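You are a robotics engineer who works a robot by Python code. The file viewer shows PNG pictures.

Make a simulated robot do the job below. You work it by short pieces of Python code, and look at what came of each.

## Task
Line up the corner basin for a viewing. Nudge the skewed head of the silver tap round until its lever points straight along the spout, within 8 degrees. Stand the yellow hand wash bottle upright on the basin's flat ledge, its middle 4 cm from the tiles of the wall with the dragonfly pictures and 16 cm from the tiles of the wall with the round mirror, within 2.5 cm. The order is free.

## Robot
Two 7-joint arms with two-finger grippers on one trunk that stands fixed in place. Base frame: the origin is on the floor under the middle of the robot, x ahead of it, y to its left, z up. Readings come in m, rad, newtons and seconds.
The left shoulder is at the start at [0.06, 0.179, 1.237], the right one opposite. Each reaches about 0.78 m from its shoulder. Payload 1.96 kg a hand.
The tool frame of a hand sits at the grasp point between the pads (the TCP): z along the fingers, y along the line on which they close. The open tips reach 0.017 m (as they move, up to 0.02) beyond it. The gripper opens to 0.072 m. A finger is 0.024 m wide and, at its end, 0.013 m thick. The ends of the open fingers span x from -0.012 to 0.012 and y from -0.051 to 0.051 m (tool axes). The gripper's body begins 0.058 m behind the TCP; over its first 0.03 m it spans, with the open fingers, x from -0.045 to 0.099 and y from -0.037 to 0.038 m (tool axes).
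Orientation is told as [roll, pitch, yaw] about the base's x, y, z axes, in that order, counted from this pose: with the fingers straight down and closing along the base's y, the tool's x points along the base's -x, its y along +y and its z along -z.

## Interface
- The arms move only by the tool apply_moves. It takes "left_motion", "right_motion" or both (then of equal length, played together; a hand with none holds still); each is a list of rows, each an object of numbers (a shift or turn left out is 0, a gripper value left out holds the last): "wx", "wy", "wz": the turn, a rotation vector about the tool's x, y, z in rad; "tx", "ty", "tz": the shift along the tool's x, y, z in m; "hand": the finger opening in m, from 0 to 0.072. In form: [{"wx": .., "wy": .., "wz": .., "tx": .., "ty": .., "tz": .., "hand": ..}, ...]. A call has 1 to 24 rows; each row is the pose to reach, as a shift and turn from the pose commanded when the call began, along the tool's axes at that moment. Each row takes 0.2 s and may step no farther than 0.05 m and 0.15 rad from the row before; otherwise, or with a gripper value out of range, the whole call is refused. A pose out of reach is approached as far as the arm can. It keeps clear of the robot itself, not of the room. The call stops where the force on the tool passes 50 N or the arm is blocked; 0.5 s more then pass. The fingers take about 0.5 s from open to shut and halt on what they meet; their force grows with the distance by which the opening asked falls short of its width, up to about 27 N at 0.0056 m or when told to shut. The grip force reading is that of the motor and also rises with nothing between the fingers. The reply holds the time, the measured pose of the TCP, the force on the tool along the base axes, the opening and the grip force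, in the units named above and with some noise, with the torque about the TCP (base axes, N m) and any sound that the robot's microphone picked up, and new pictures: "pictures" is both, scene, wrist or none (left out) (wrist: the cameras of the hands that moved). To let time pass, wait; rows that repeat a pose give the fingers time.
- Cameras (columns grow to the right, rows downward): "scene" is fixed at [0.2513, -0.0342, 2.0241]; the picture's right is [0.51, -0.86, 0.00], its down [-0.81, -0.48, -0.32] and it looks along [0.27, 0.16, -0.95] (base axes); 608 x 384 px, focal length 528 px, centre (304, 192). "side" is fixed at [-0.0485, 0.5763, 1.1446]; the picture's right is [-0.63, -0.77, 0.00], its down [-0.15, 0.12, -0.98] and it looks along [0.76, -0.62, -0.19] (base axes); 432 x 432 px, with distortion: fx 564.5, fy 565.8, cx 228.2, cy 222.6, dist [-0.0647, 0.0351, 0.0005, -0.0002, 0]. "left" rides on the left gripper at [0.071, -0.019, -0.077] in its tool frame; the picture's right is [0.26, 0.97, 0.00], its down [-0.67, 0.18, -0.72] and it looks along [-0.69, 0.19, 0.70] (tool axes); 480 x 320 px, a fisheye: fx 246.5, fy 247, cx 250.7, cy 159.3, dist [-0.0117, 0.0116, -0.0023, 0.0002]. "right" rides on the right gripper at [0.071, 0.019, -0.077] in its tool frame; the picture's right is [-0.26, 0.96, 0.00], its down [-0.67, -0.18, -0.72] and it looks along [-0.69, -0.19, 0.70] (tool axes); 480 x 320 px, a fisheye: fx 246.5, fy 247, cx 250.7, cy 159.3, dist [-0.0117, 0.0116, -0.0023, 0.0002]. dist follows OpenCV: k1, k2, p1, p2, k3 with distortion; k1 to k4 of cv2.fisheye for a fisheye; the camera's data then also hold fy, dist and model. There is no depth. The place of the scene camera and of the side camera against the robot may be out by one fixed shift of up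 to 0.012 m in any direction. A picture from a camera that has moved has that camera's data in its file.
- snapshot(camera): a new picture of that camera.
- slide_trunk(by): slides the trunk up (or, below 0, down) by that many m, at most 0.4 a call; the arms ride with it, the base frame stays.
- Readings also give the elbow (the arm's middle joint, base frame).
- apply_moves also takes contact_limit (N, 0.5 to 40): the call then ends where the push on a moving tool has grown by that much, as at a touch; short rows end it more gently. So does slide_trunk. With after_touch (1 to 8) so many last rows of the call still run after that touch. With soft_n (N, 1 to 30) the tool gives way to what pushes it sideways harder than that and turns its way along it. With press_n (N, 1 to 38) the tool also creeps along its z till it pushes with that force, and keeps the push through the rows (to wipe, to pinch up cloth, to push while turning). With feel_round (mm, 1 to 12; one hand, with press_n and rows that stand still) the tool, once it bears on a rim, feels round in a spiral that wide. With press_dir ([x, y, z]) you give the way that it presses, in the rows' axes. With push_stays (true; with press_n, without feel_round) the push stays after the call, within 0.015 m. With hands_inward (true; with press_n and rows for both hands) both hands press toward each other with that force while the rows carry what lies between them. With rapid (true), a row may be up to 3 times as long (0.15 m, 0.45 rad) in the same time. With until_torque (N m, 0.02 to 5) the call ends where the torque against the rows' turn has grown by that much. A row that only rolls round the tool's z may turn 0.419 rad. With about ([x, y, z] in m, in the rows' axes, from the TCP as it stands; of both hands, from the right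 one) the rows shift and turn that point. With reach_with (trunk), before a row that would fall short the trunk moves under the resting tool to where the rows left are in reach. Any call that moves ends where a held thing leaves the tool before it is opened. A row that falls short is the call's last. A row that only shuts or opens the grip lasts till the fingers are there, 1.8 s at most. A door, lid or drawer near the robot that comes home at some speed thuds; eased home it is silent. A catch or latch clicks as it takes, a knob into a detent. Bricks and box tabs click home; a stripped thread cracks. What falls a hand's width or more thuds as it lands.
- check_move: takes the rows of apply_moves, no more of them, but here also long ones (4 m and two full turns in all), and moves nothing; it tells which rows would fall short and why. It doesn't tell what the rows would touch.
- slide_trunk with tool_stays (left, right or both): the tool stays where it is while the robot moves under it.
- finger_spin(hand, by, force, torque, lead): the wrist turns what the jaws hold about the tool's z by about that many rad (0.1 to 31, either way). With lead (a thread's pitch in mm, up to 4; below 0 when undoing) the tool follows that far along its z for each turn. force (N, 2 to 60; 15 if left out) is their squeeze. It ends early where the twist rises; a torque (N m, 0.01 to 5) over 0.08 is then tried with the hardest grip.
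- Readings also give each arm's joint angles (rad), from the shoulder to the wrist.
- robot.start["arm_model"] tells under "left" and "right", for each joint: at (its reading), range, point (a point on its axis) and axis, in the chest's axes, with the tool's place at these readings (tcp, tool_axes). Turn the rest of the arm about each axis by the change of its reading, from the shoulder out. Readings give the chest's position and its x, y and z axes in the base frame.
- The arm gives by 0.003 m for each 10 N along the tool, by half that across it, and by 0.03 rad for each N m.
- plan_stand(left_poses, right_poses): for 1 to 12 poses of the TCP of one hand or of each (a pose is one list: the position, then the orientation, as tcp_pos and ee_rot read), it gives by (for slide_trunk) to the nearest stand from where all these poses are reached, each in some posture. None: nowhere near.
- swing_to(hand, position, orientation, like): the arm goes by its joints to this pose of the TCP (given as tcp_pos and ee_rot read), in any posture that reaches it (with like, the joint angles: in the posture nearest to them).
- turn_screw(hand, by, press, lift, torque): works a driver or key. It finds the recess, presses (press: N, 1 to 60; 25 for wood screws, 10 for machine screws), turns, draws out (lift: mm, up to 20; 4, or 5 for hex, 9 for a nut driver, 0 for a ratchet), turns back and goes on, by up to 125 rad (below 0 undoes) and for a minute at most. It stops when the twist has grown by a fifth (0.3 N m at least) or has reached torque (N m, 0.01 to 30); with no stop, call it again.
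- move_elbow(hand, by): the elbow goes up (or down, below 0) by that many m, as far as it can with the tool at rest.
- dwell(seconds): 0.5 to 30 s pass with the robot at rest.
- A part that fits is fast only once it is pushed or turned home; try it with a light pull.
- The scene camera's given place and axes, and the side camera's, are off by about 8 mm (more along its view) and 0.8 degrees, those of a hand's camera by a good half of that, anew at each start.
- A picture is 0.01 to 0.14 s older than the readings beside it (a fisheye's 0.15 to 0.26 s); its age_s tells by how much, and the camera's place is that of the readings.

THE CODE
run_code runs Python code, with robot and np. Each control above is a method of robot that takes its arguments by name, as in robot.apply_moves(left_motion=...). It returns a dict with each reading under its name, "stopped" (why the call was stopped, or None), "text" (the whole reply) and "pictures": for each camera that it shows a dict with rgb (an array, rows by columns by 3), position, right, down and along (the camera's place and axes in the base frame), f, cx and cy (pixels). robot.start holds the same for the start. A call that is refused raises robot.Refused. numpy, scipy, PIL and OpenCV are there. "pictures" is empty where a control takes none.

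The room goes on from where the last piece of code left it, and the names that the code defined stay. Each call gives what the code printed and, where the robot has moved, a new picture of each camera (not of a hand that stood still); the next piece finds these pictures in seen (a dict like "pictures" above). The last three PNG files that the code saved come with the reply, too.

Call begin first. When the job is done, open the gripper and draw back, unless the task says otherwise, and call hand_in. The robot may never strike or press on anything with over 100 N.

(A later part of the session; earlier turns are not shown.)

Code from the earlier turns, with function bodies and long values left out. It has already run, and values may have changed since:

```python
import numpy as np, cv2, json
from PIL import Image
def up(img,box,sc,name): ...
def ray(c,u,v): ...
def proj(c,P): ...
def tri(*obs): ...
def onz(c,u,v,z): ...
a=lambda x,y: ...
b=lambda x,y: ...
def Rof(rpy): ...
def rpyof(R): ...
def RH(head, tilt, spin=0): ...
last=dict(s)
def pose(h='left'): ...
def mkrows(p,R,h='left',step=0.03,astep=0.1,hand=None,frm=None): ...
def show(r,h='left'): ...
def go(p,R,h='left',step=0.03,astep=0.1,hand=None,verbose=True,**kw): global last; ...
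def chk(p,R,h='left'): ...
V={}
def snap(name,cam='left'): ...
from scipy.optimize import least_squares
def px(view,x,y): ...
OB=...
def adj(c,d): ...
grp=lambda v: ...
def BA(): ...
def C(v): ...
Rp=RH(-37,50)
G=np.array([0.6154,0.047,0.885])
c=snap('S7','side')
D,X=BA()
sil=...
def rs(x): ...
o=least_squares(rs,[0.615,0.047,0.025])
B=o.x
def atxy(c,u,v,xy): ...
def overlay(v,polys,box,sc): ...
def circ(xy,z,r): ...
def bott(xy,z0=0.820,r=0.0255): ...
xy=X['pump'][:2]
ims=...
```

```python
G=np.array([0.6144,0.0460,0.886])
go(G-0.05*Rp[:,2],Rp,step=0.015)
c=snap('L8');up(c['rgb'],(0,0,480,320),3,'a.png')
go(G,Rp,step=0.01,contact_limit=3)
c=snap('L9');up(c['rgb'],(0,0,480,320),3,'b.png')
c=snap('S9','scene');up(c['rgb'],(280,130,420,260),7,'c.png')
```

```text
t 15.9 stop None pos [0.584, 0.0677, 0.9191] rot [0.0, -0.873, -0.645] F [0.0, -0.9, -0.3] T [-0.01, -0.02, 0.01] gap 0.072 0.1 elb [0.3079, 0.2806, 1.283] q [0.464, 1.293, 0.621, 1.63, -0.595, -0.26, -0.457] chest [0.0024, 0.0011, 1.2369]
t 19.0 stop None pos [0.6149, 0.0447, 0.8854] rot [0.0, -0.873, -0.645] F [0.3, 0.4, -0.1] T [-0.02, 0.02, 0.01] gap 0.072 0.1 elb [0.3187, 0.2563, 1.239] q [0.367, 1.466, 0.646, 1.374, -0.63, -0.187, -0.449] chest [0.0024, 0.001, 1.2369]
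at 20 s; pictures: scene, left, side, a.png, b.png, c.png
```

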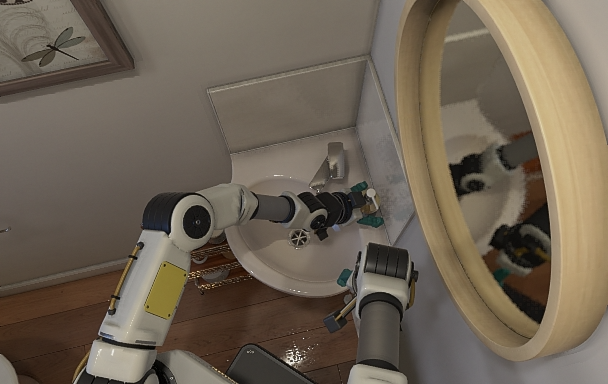

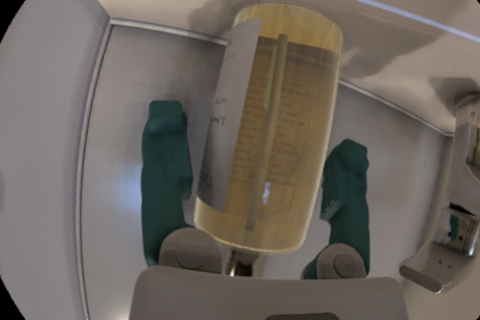

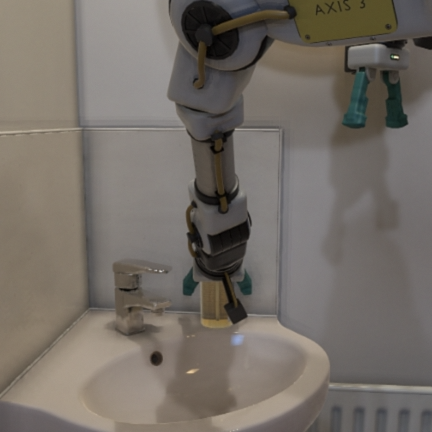

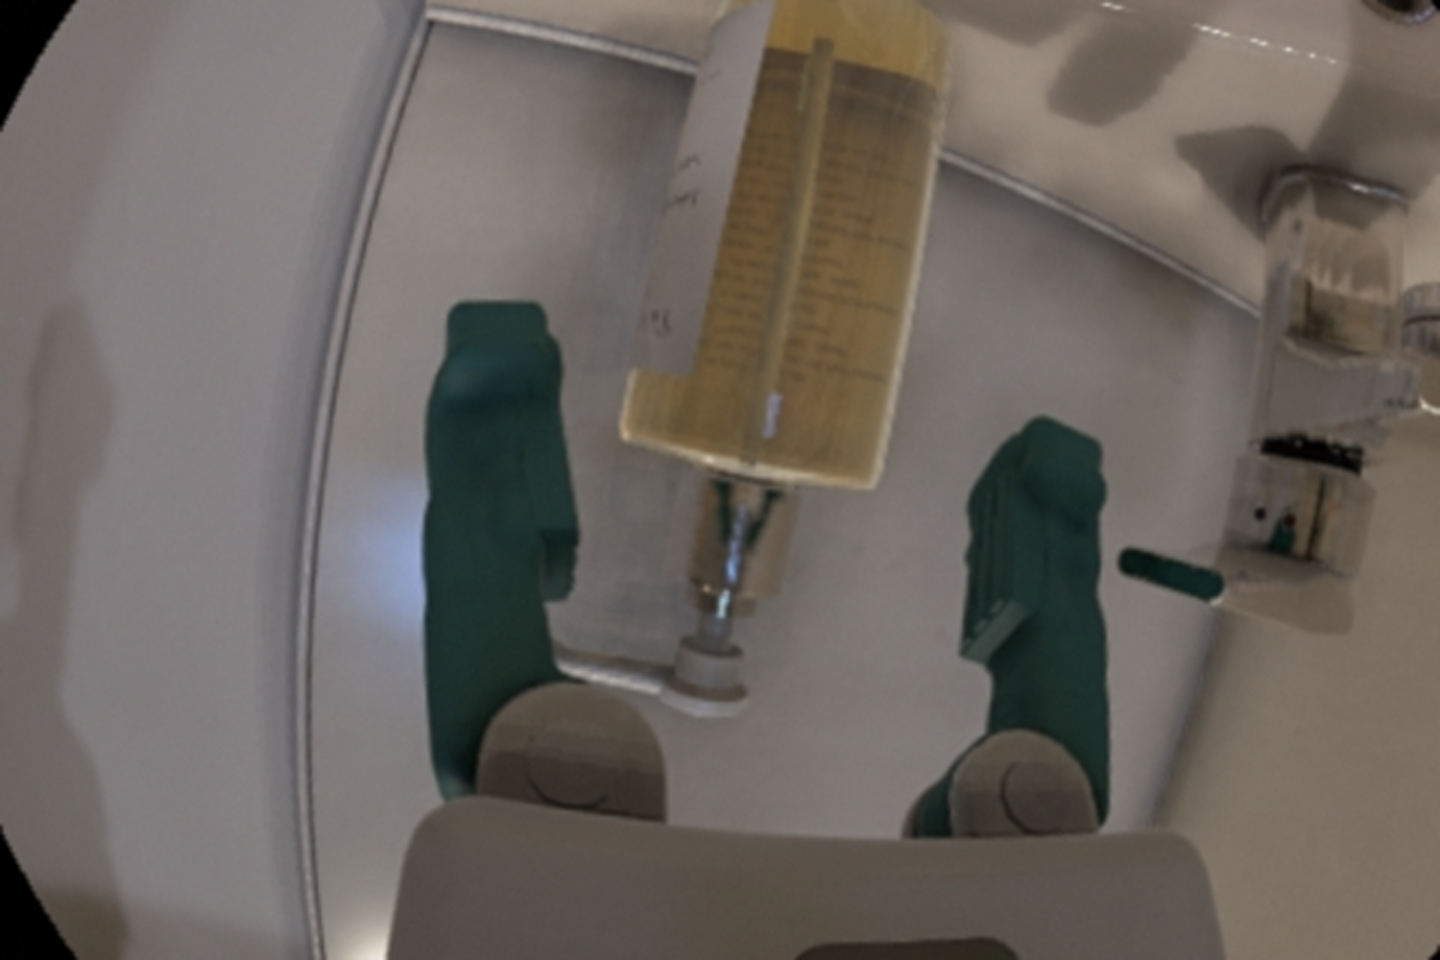

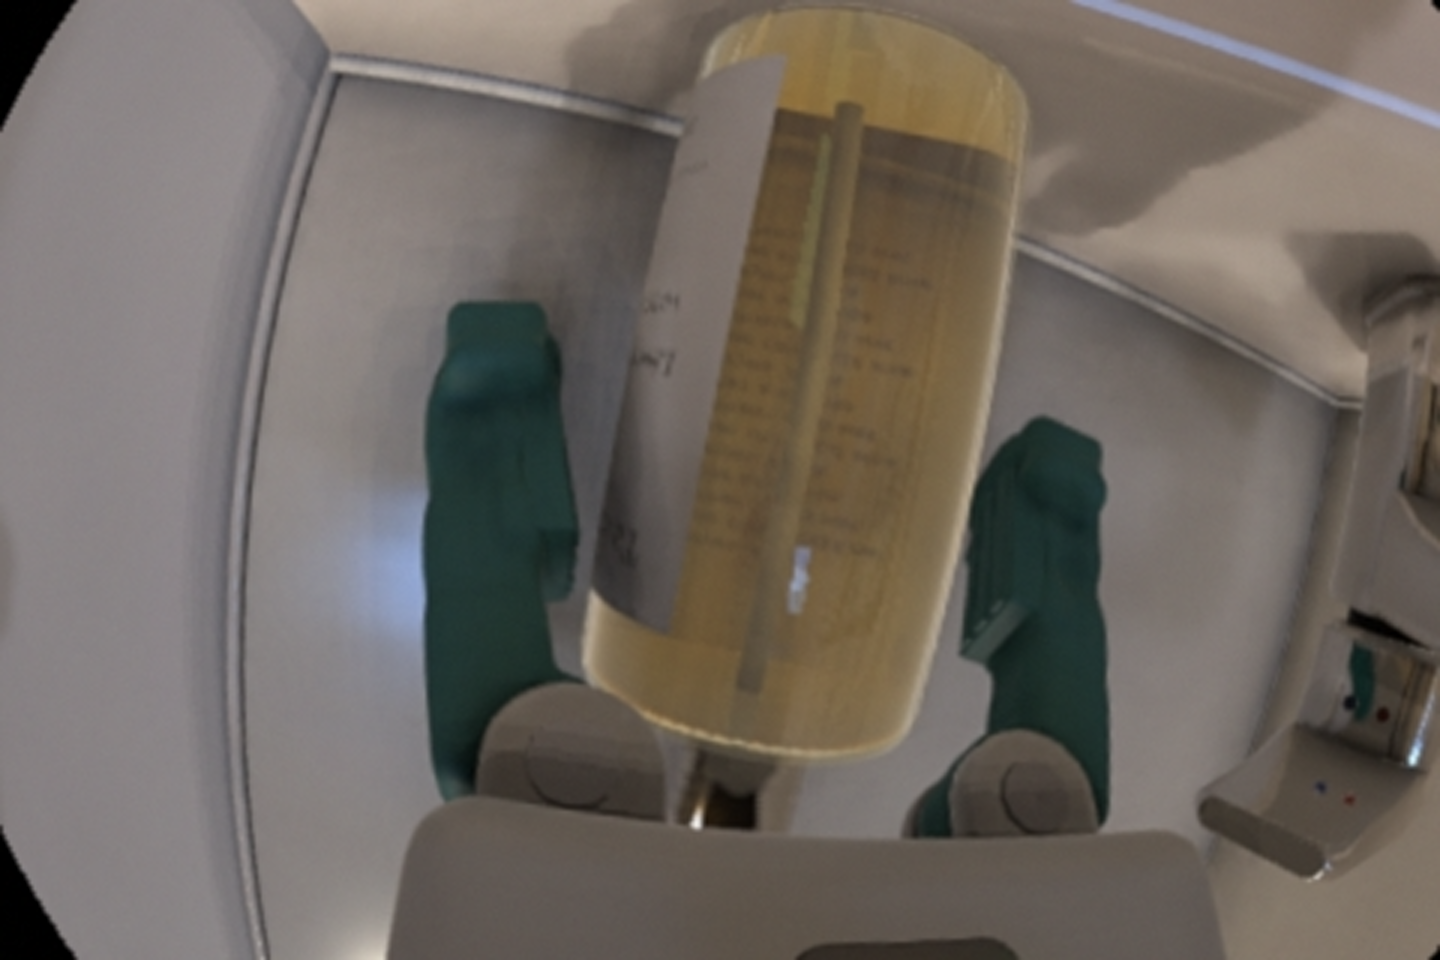

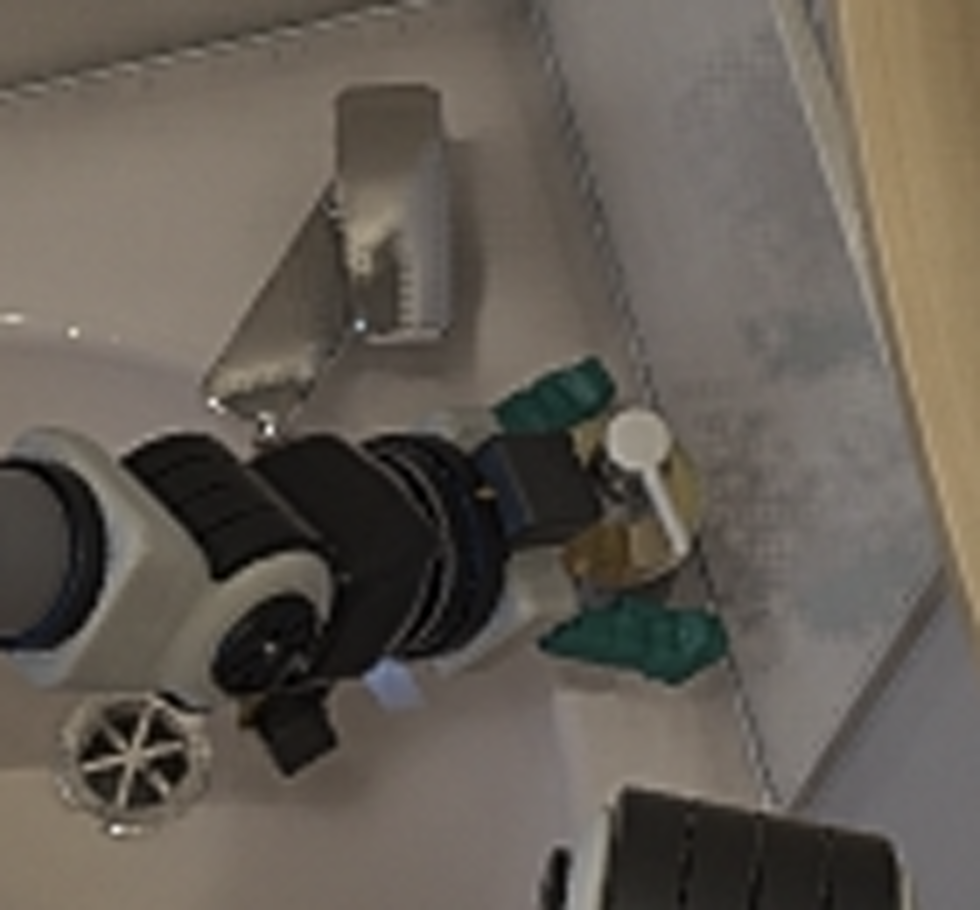

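```python
def grip(vals,h='left',**kw):
    global last
    last=robot.apply_moves(**{h+'_motion':[{'hand':float(v)} for v in vals]},**kw);show(last,h);return last
r=robot.dwell(seconds=1.0);F0=np.array(r['left_contact_force']);print(F0)
grip([0.066,0.061,0.057,0.053,0.053])
grip([0.049,0.049,0.049])
grip([0.044,0.044,0.044])
c=snap('L10');up(c['rgb'],(0,0,480,320),3,'a.png')
c=snap('S10','scene');up(c['rgb'],(280,130,420,260),7,'c.png')
```

```text
[0.3 0.1 0.6]
t 23.5 stop None pos [0.6167, 0.0462, 0.8853] rot [0.008, -0.871, -0.647] F [-0.3, 0.6, 0.1] T [0.01, 0.02, 0.03] gap 0.0544 10.0 elb [0.3205, 0.2573, 1.2364] q [0.363, 1.464, 0.641, 1.37, -0.627, -0.187, -0.449] chest [0.0022, 0.0011, 1.2369]
t 24.9 stop None pos [0.6168, 0.0461, 0.8854] rot [0.006, -0.871, -0.648] F [-0.4, 0.6, -0.3] T [-0.01, -0.02, 0.0] gap 0.0539 16.3 elb [0.3218, 0.2554, 1.2371] q [0.363, 1.466, 0.642, 1.368, -0.628, -0.185, -0.449] chest [0.0022, 0.0011, 1.2369]
t 25.7 stop None pos [0.6167, 0.0462, 0.8854] rot [0.004, -0.873, -0.648] F [-0.7, -0.1, -0.4] T [-0.01, -0.01, -0.04] gap 0.0536 26.0 elb [0.3218, 0.2554, 1.2371] q [0.365, 1.466, 0.644, 1.368, -0.63, -0.185, -0.449] chest [0.0022, 0.001, 1.2369]
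at 27 s; pictures: scene, left, side, a.png, c.png
```

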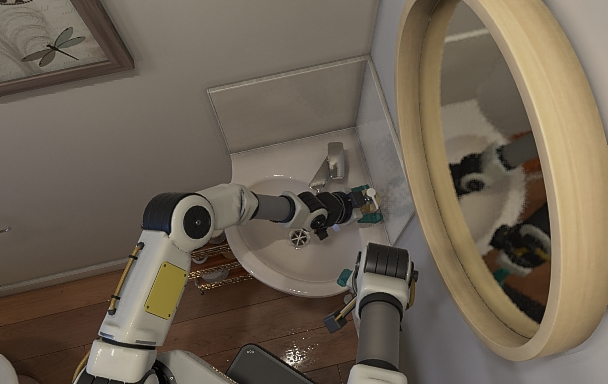

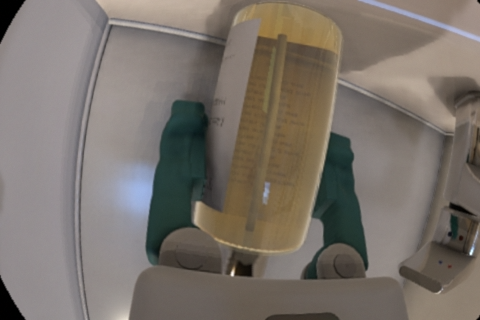

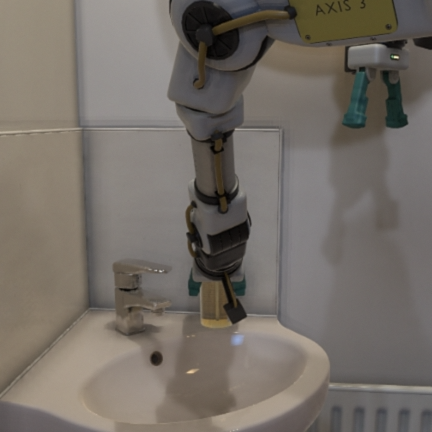

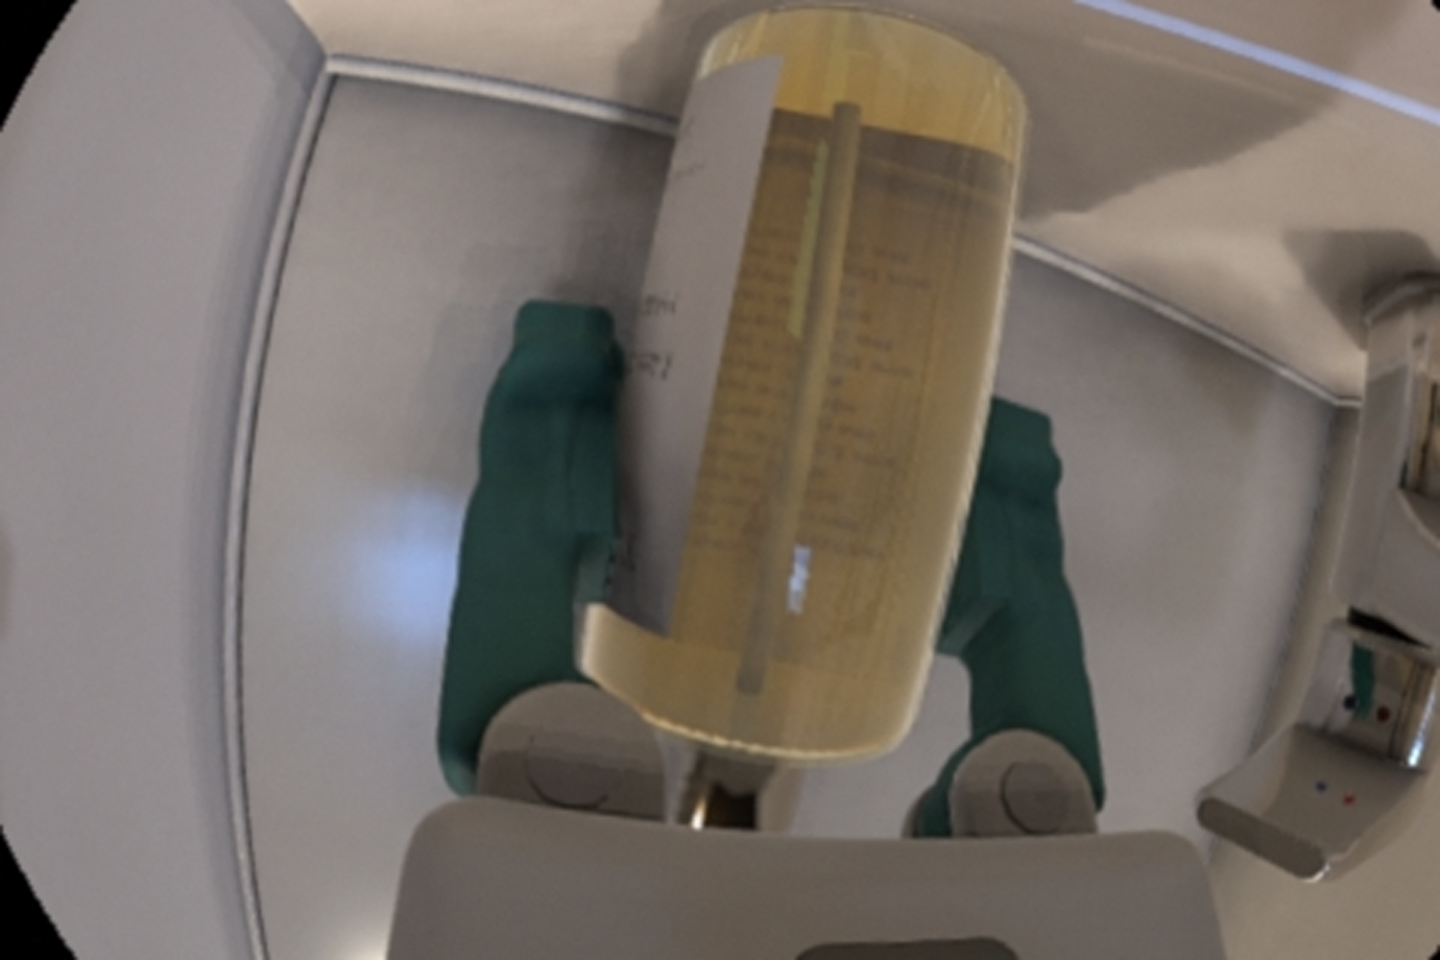

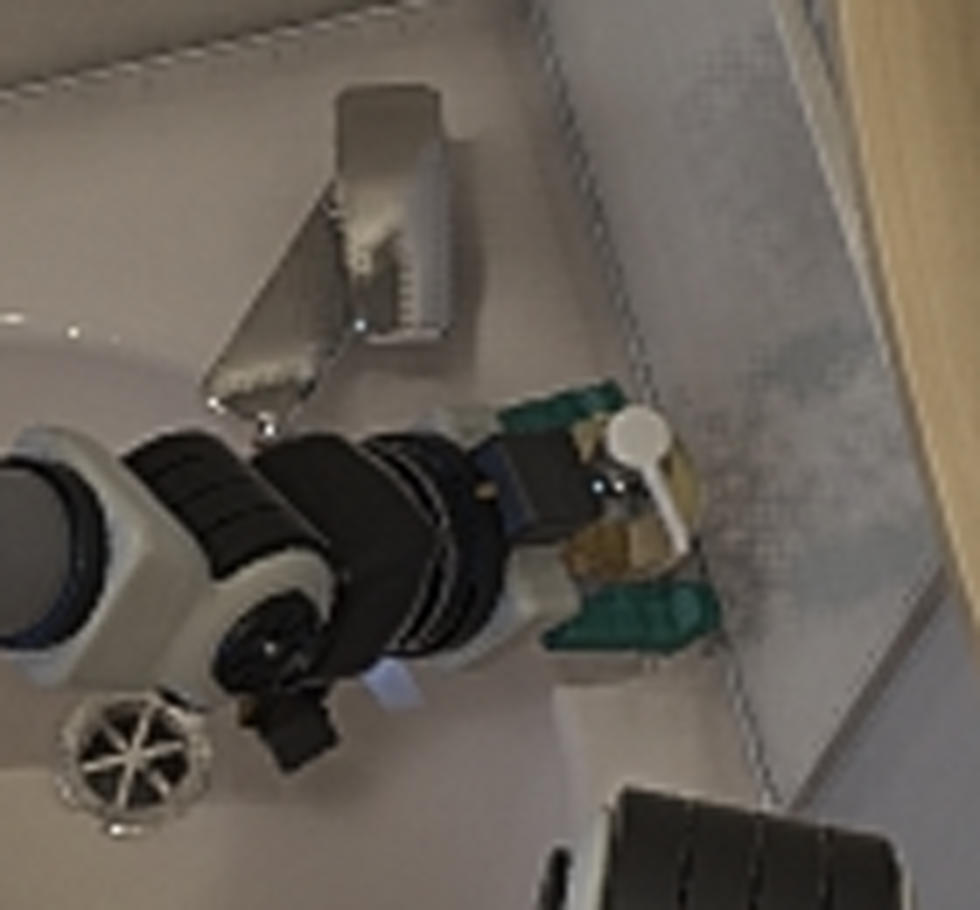

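```python
hd=np.array([np.cos(np.radians(-37)),np.sin(np.radians(-37)),0])
go(G+[0,0,0.025]-0.005*hd,Rp,step=0.008)
r=robot.dwell(seconds=1.0);print(r['left_contact_force'],r['left_ft_torque'])
c=snap('L11');up(c['rgb'],(0,0,480,320),3,'a.png')
cn=X['corner'];eL=X['tileL']-cn;eL[2]=0;eL/=np.linalg.norm(eL);eR=X['tileR']-cn;eR[2]=0;eR/=np.linalg.norm(eR)
nL=np.array([-eL[1],eL[0],0]);nR=np.array([eR[1],-eR[0],0])
print(eL,eR,nL,nR)
def at(dl,dr): return cn[:2]+np.linalg.solve(np.array([nL[:2],nR[:2]]),[dl,dr])
def dist(P): return (np.array(P)[:2]-cn[:2])@nL[:2],(np.array(P)[:2]-cn[:2])@nR[:2]
print(at(.04,.16),dist(X['pump']))
print(robot.plan_stand(left_poses=[list(at(.043,.162))+[0.886]+list(rpyof(RH(14,50)))])['text'])
```

```text
t 27.9 stop None pos [0.6102, 0.0487, 0.9119] rot [0.004, -0.871, -0.645] F [-0.6, -0.7, -3.7] T [0.01, -0.02, -0.01] gap 0.0536 25.9 elb [0.3165, 0.2602, 1.2629] q [0.379, 1.363, 0.63, 1.47, -0.59, -0.195, -0.436] chest [0.0025, 0.0011, 1.2369]
[-0.1, 0.4, -2.0] [0.0, 0.01, 0.03]
[-0.7098  0.7044  0.    ] [-0.7059 -0.7083  0.    ] [-0.7044 -0.7098  0.    ] [-0.7083  0.7059  0.    ]
[0.6568 0.2615] (np.float64(0.22301735072594908), np.float64(0.037812912975894605))
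by: -0.1
at 29 s; pictures: scene, left, side, a.png
```

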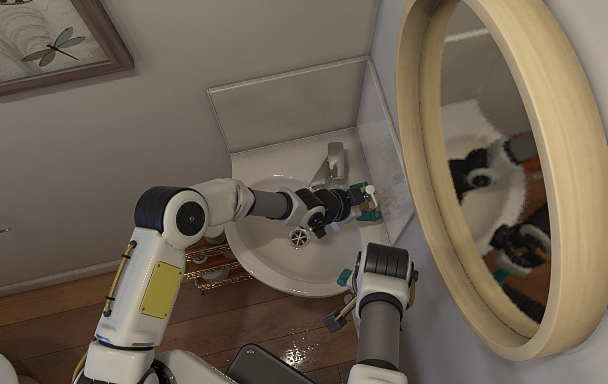

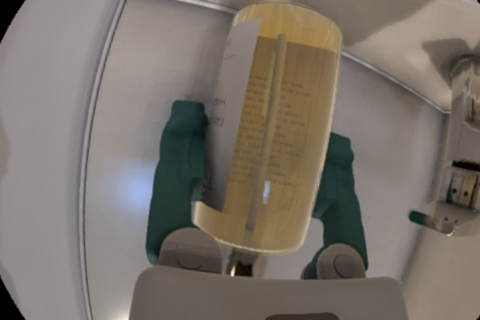

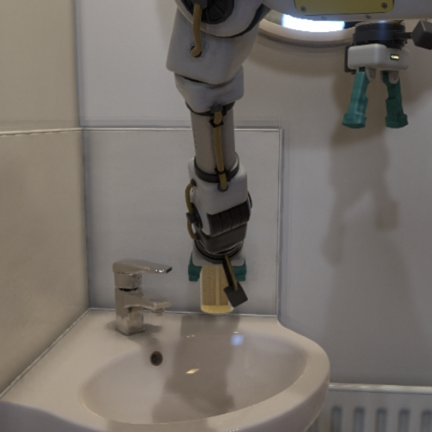

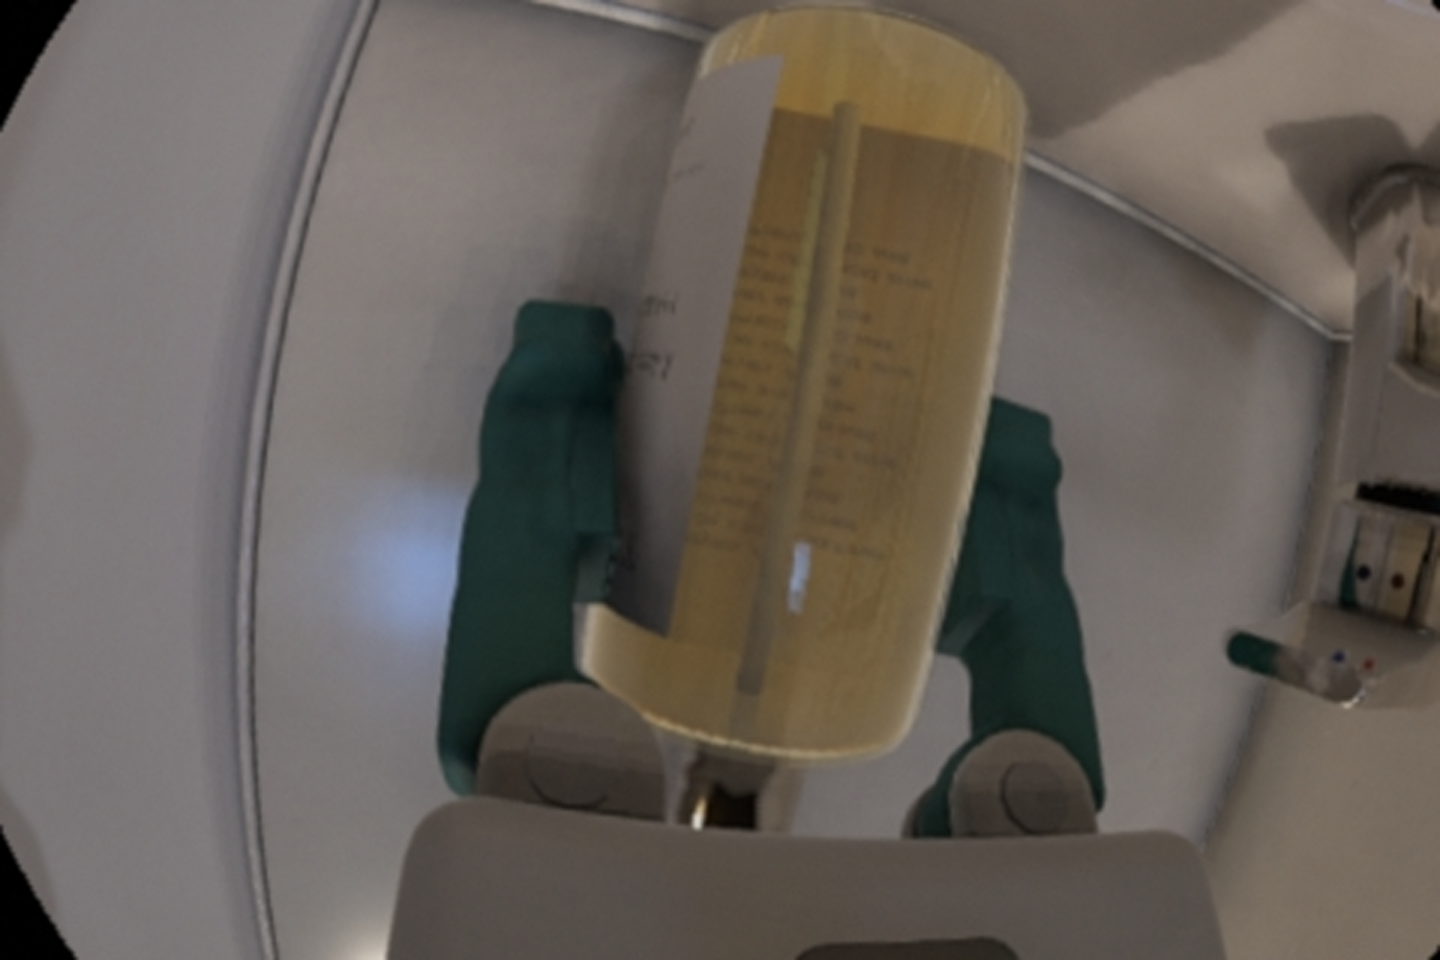

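```python
Rq=RH(19,50)
hq=np.array([np.cos(np.radians(19)),np.sin(np.radians(19)),0])
T=np.r_[at(.045,.163),0.886];print(T)
go([0.575,0.07,0.96],Rp,step=0.015)
go([0.565,0.08,1.03],Rp,step=0.02)
chk([0.60,0.245,1.03],Rq)
go([0.60,0.245,1.03],Rq,step=0.015,astep=0.06)
chk(T,Rq)
c=snap('L12');up(c['rgb'],(0,0,480,320),3,'a.png')
```

```text
[0.6512 0.26   0.886 ]
t 31.6 stop None pos [0.5754, 0.0671, 0.9605] rot [0.004, -0.871, -0.645] F [-1.0, 0.0, -2.9] T [0.01, 0.03, 0.0] gap 0.0536 26.3 elb [0.2977, 0.2776, 1.3264] q [0.478, 1.138, 0.628, 1.758, -0.546, -0.257, -0.424] chest [0.0021, 0.0008, 1.2362]
t 32.9 stop None pos [0.5659, 0.079, 1.0312] rot [0.004, -0.871, -0.645] F [0.1, -0.1, -1.7] T [0.02, 0.03, -0.02] gap 0.0536 26.4 elb [0.2642, 0.2913, 1.3761] q [0.599, 0.935, 0.74, 1.897, -0.539, -0.168, -0.372] chest [0.0018, 0.0008, 1.2362]
every row is in reach
t 37.4 stop None pos [0.5999, 0.2424, 1.0291] rot [-0.002, -0.871, 0.335] F [0.8, 0.0, -2.0] T [-0.01, 0.05, -0.01] gap 0.0536 25.7 elb [0.2707, 0.1913, 1.4042] q [0.052, 0.773, 0.01, 1.84, 0.609, -0.389, -0.391] chest [0.0021, 0.0007, 1.2362]
every row is in reach
at 38 s; pictures: scene, left, side, a.png
```

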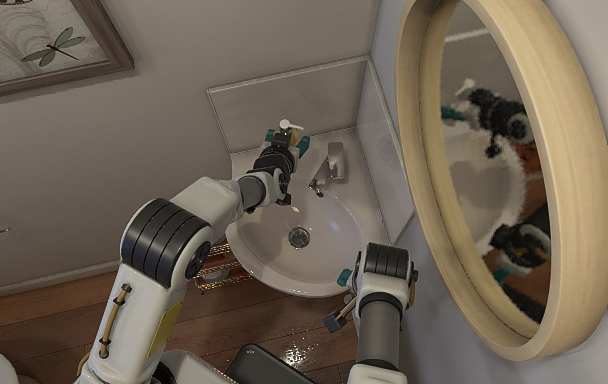

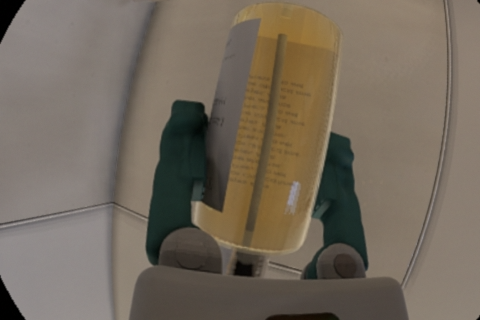

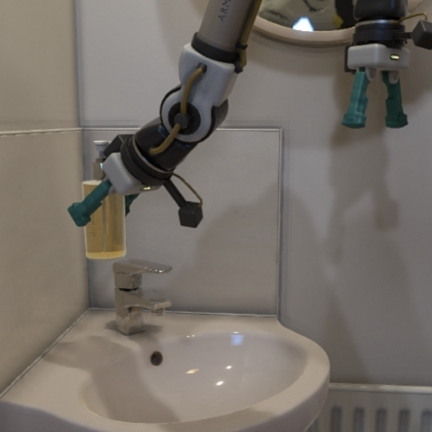

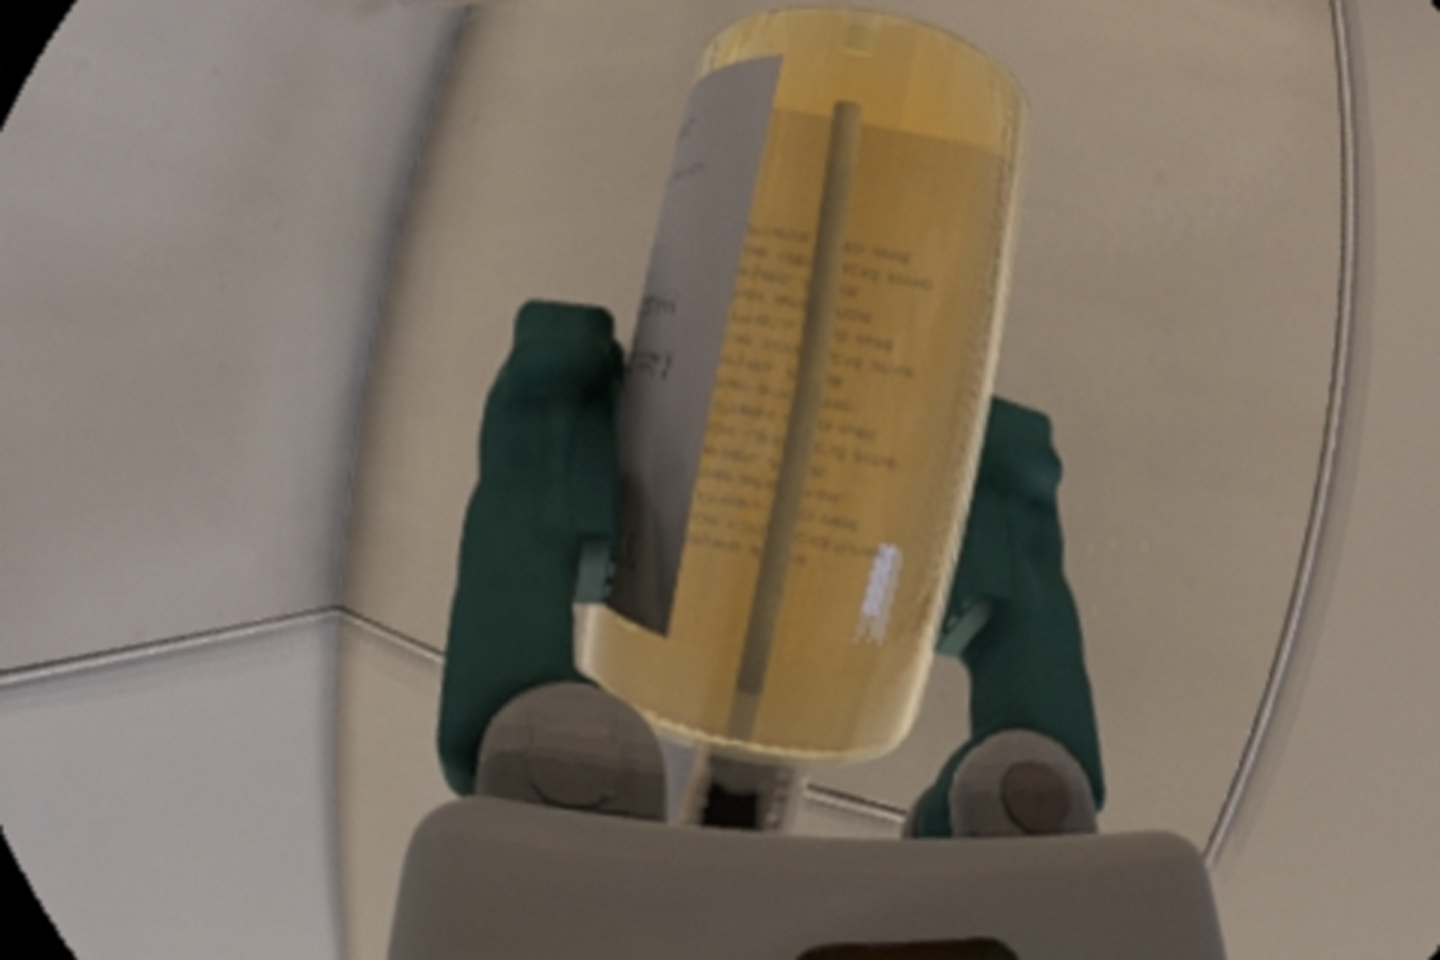

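```python
go(T+[0,0,0.09]-0.012*hq,Rq,step=0.015)
go(T+[0,0,0.04]-0.003*hq,Rq,step=0.01,contact_limit=3)
c=snap('L13');up(c['rgb'],(0,0,480,320),3,'a.png')
c=snap('S13','scene');up(c['rgb'],(230,100,370,230),7,'b.png')
c=snap('D13','side');up(c['rgb'],(0,150,260,400),4,'c.png')
```

```text
t 40.0 stop None pos [0.6384, 0.2549, 0.9758] rot [-0.002, -0.871, 0.335] F [-0.1, -0.1, -3.7] T [0.02, 0.0, 0.01] gap 0.0536 25.7 elb [0.3088, 0.1922, 1.347] q [0.065, 1.023, 0.0, 1.566, 0.595, -0.363, -0.389] chest [0.0023, 0.0008, 1.2362]
t 42.5 stop None pos [0.6485, 0.258, 0.9252] rot [-0.002, -0.871, 0.335] F [0.4, 0.9, -2.8] T [0.03, -0.02, -0.03] gap 0.0536 25.9 elb [0.3203, 0.2006, 1.3026] q [0.084, 1.197, 0.017, 1.421, 0.553, -0.387, -0.365] chest [0.0025, 0.0009, 1.2362]
at 44 s; pictures: scene, left, side, a.png, b.png, c.png
```

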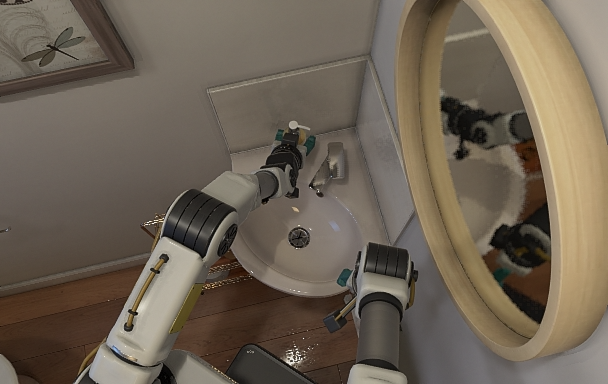

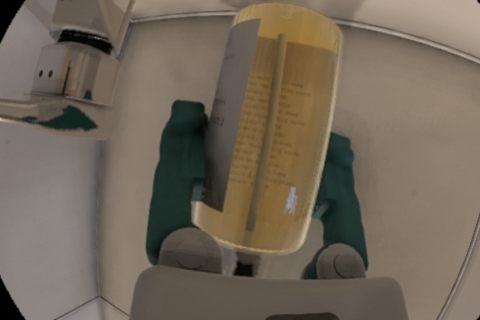

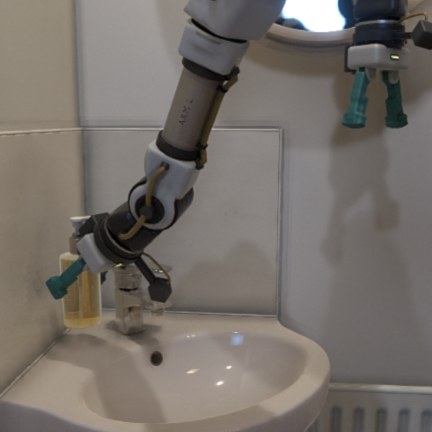

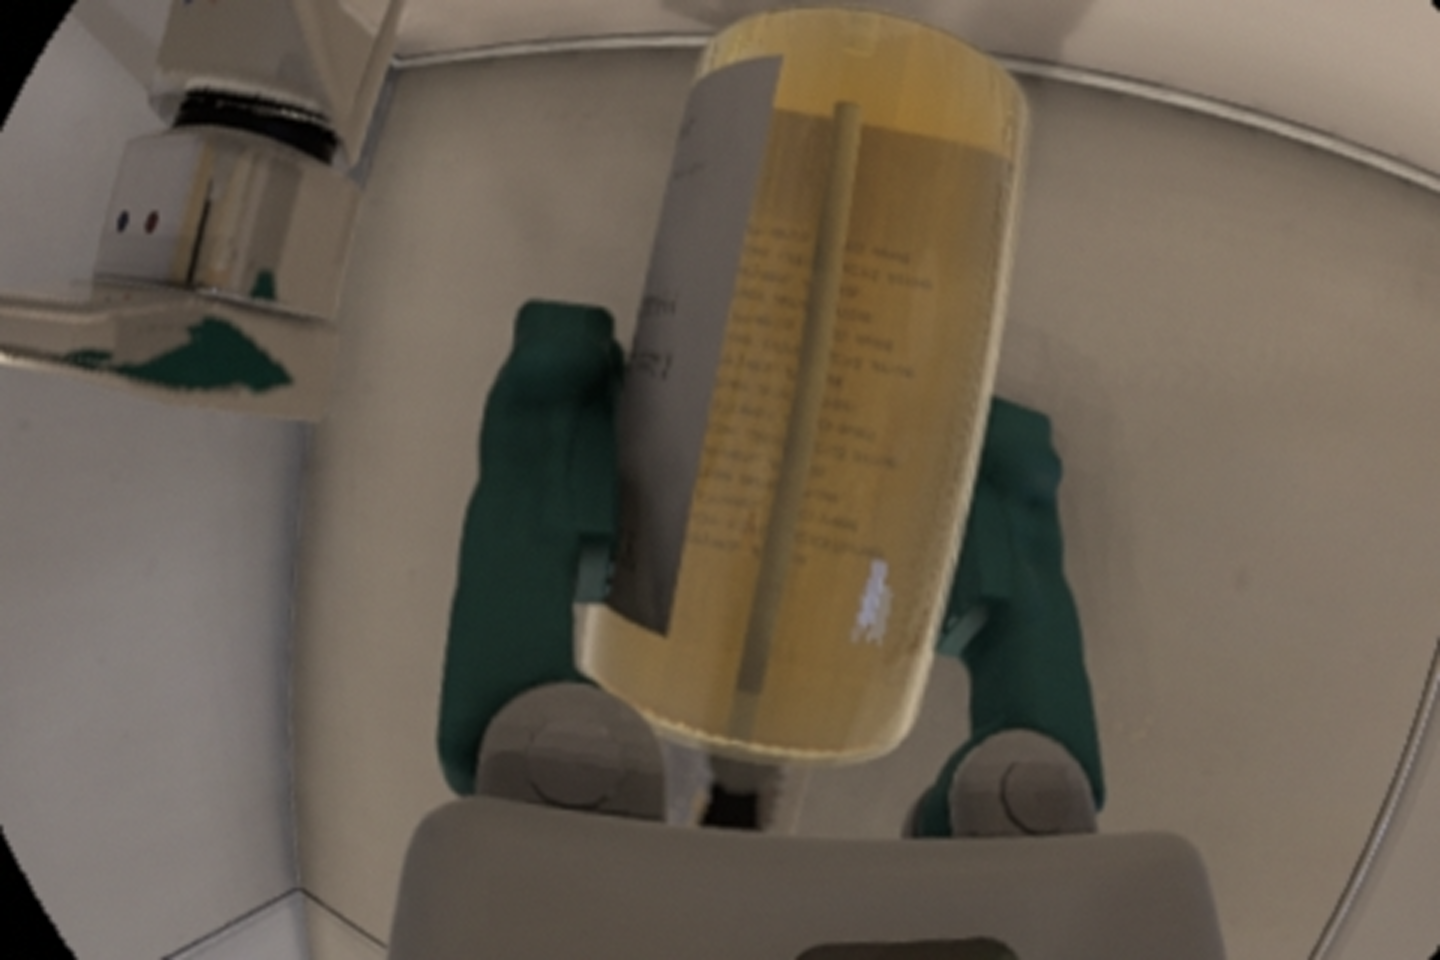

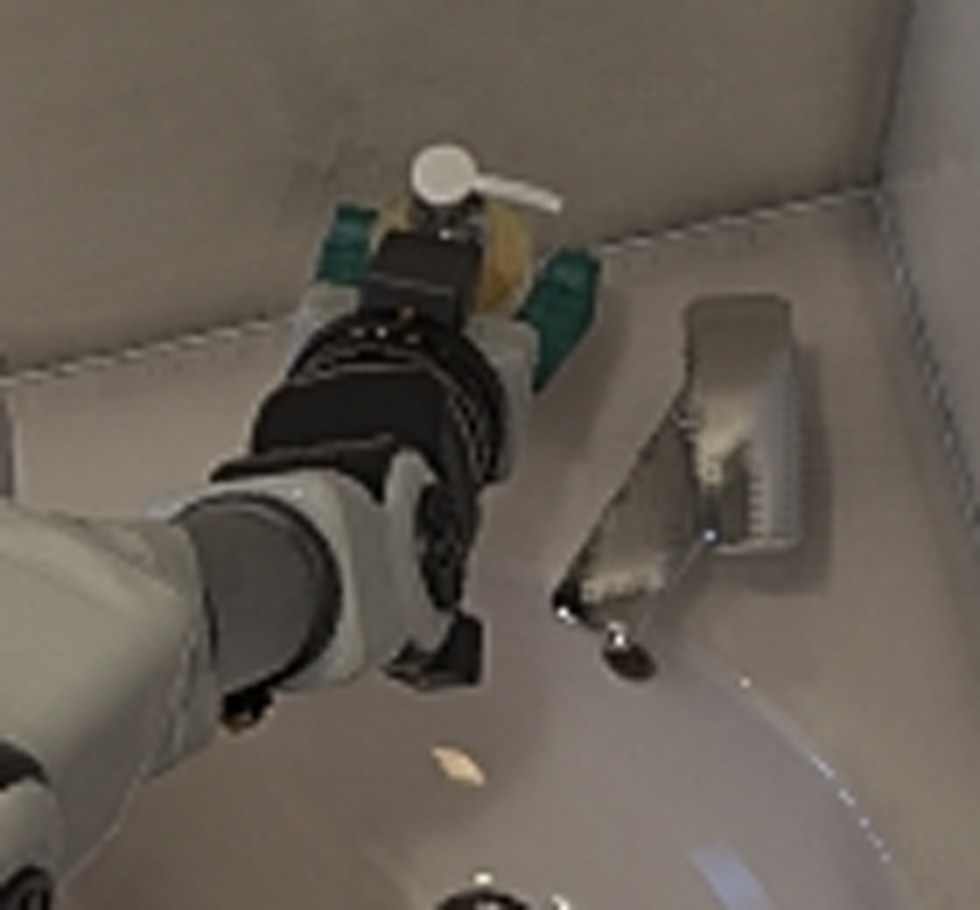

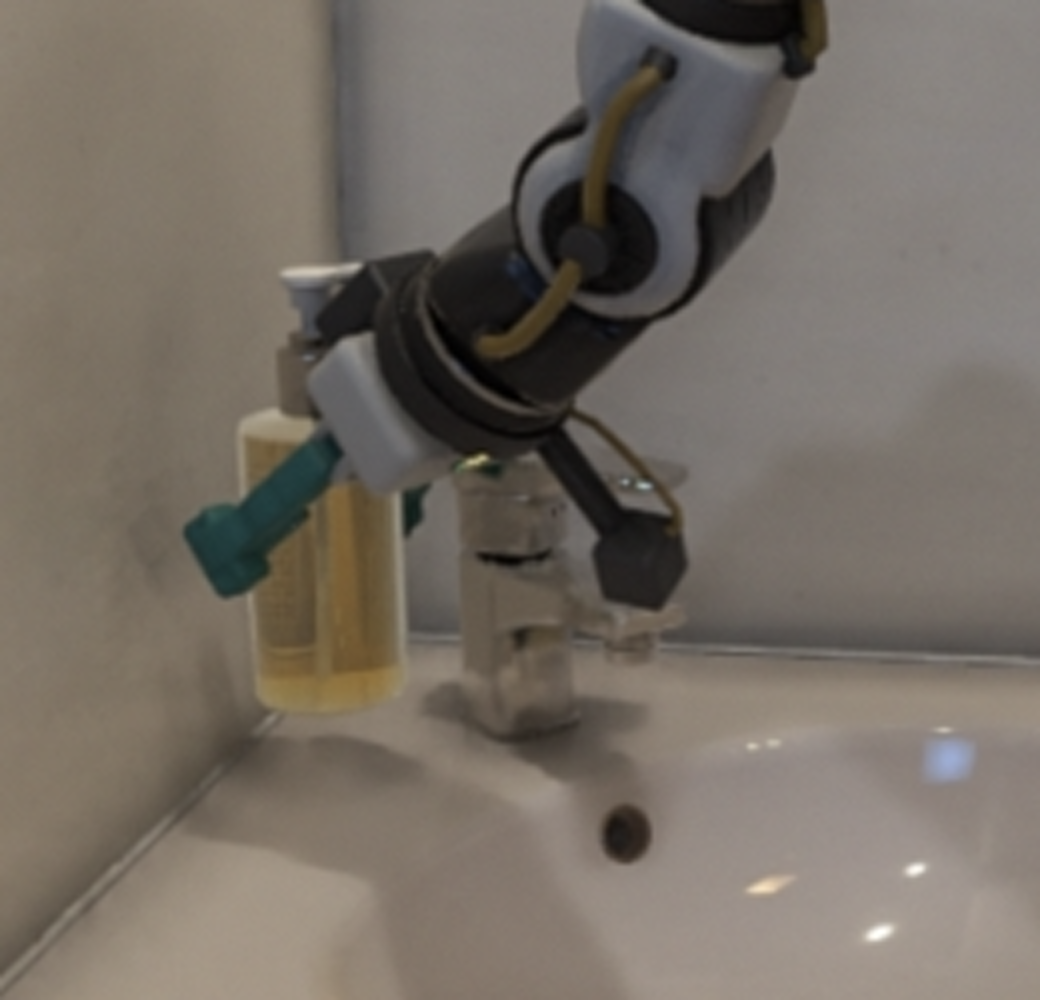

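```python
go(T+[0,0,0.008],Rq,step=0.008,contact_limit=3)
r=robot.dwell(seconds=1.0);print(r['left_contact_force'],r['left_ft_torque'])
go(T+[0,0,-0.005],Rq,step=0.001,contact_limit=3)
r=robot.dwell(seconds=1.0);print(r['left_contact_force'],r['left_ft_torque'],r['left_tcp_pos'])
c=snap('L14');up(c['rgb'],(0,0,480,320),3,'a.png')
c=snap('D14','side');up(c['rgb'],(0,150,260,400),4,'c.png')
```

```text
t 45.7 stop None pos [0.6518, 0.2601, 0.8941] rot [-0.002, -0.871, 0.335] F [0.9, 0.6, -2.1] T [0.0, 0.05, 0.0] gap 0.0536 25.7 elb [0.3284, 0.2058, 1.2715] q [0.105, 1.3, 0.04, 1.325, 0.545, -0.401, -0.384] chest [0.0029, -0.0008, 1.2333]
[0.2, 0.0, -1.9] [0.03, -0.02, 0.04]
NOT REACHED time_s: 49.6
left_tcp_pos: [0.6517, 0.2587, 0.8869]
left_ee_rot: [-0.003, -0.869, 0.332]
left_contact_force: [0.5, -0.1, -2.4]
left_ft_torque: [0.03, 0.0, 0.03]
left_finger_gap: 0.0536
left_finger_force: 26.0
left_joint angles: [0.103, 1.328, 0.04, 1.3, 0.543, -0.403, -0.38]
left_elbow: [0.3288, 0.2037, 1.2658]
right_tcp_pos: [0.3991, -0.0504, 1.1473]
right_ee_rot: [-0.004, 0.002, -0.001]
right_contact_force: [0.0, 0.5, 1.1]
right_ft_torque: [-0.03, -0.03, 0.03]
right_finger_gap: 0.0718
right_finger_force: 0.0
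right_joint angles: [-0.414, 0.195, -0.056, 2.0, 0.012, 0.946, 0.353]
right_elbow: [0.1383, -0.1458, 1.4916]
left joints allow a turn about the tool's z of: [4.363, -4.538]
trunk travel left (down, up): [-0.779, 0.211]
chest position: [0.0027, -0.0009, 1.2333]
chest axes: [[1.0, 0.0, -0.0025], [0.0, 1.0, -0.0006], [0.0025, 0.0006, 1.0]]
stopped in row 12 (left hand): the force on the tool changed by as much as was asked; the commanded pose now lies on the row's line, as far along as the tool got
t 49.6 stop stopped in row 12 (left hand): the force on the tool changed by as much as was asked; the commanded pose now lies on the row's line, as far along as the tool got pos [0.6517, 0.2587, 0.8869] rot [-0.003, -0.869, 0.332] F [0.5, -0.1, -2.4] T [0.03, 0.0, 0.03] gap 0.0536 26.0 elb [0.3288, 0.2037, 1.2658] q [0.103, 1.328, 0.04, 1.3, 0.543, -0.403, -0.38] chest [0.0027, -0.0009, 1.2333]
[-0.1, -0.3, -3.0] [-0.01, -0.01, 0.01] [0.652, 0.2588, 0.887]
at 52 s; pictures: scene, left, side, a.png, c.png
```

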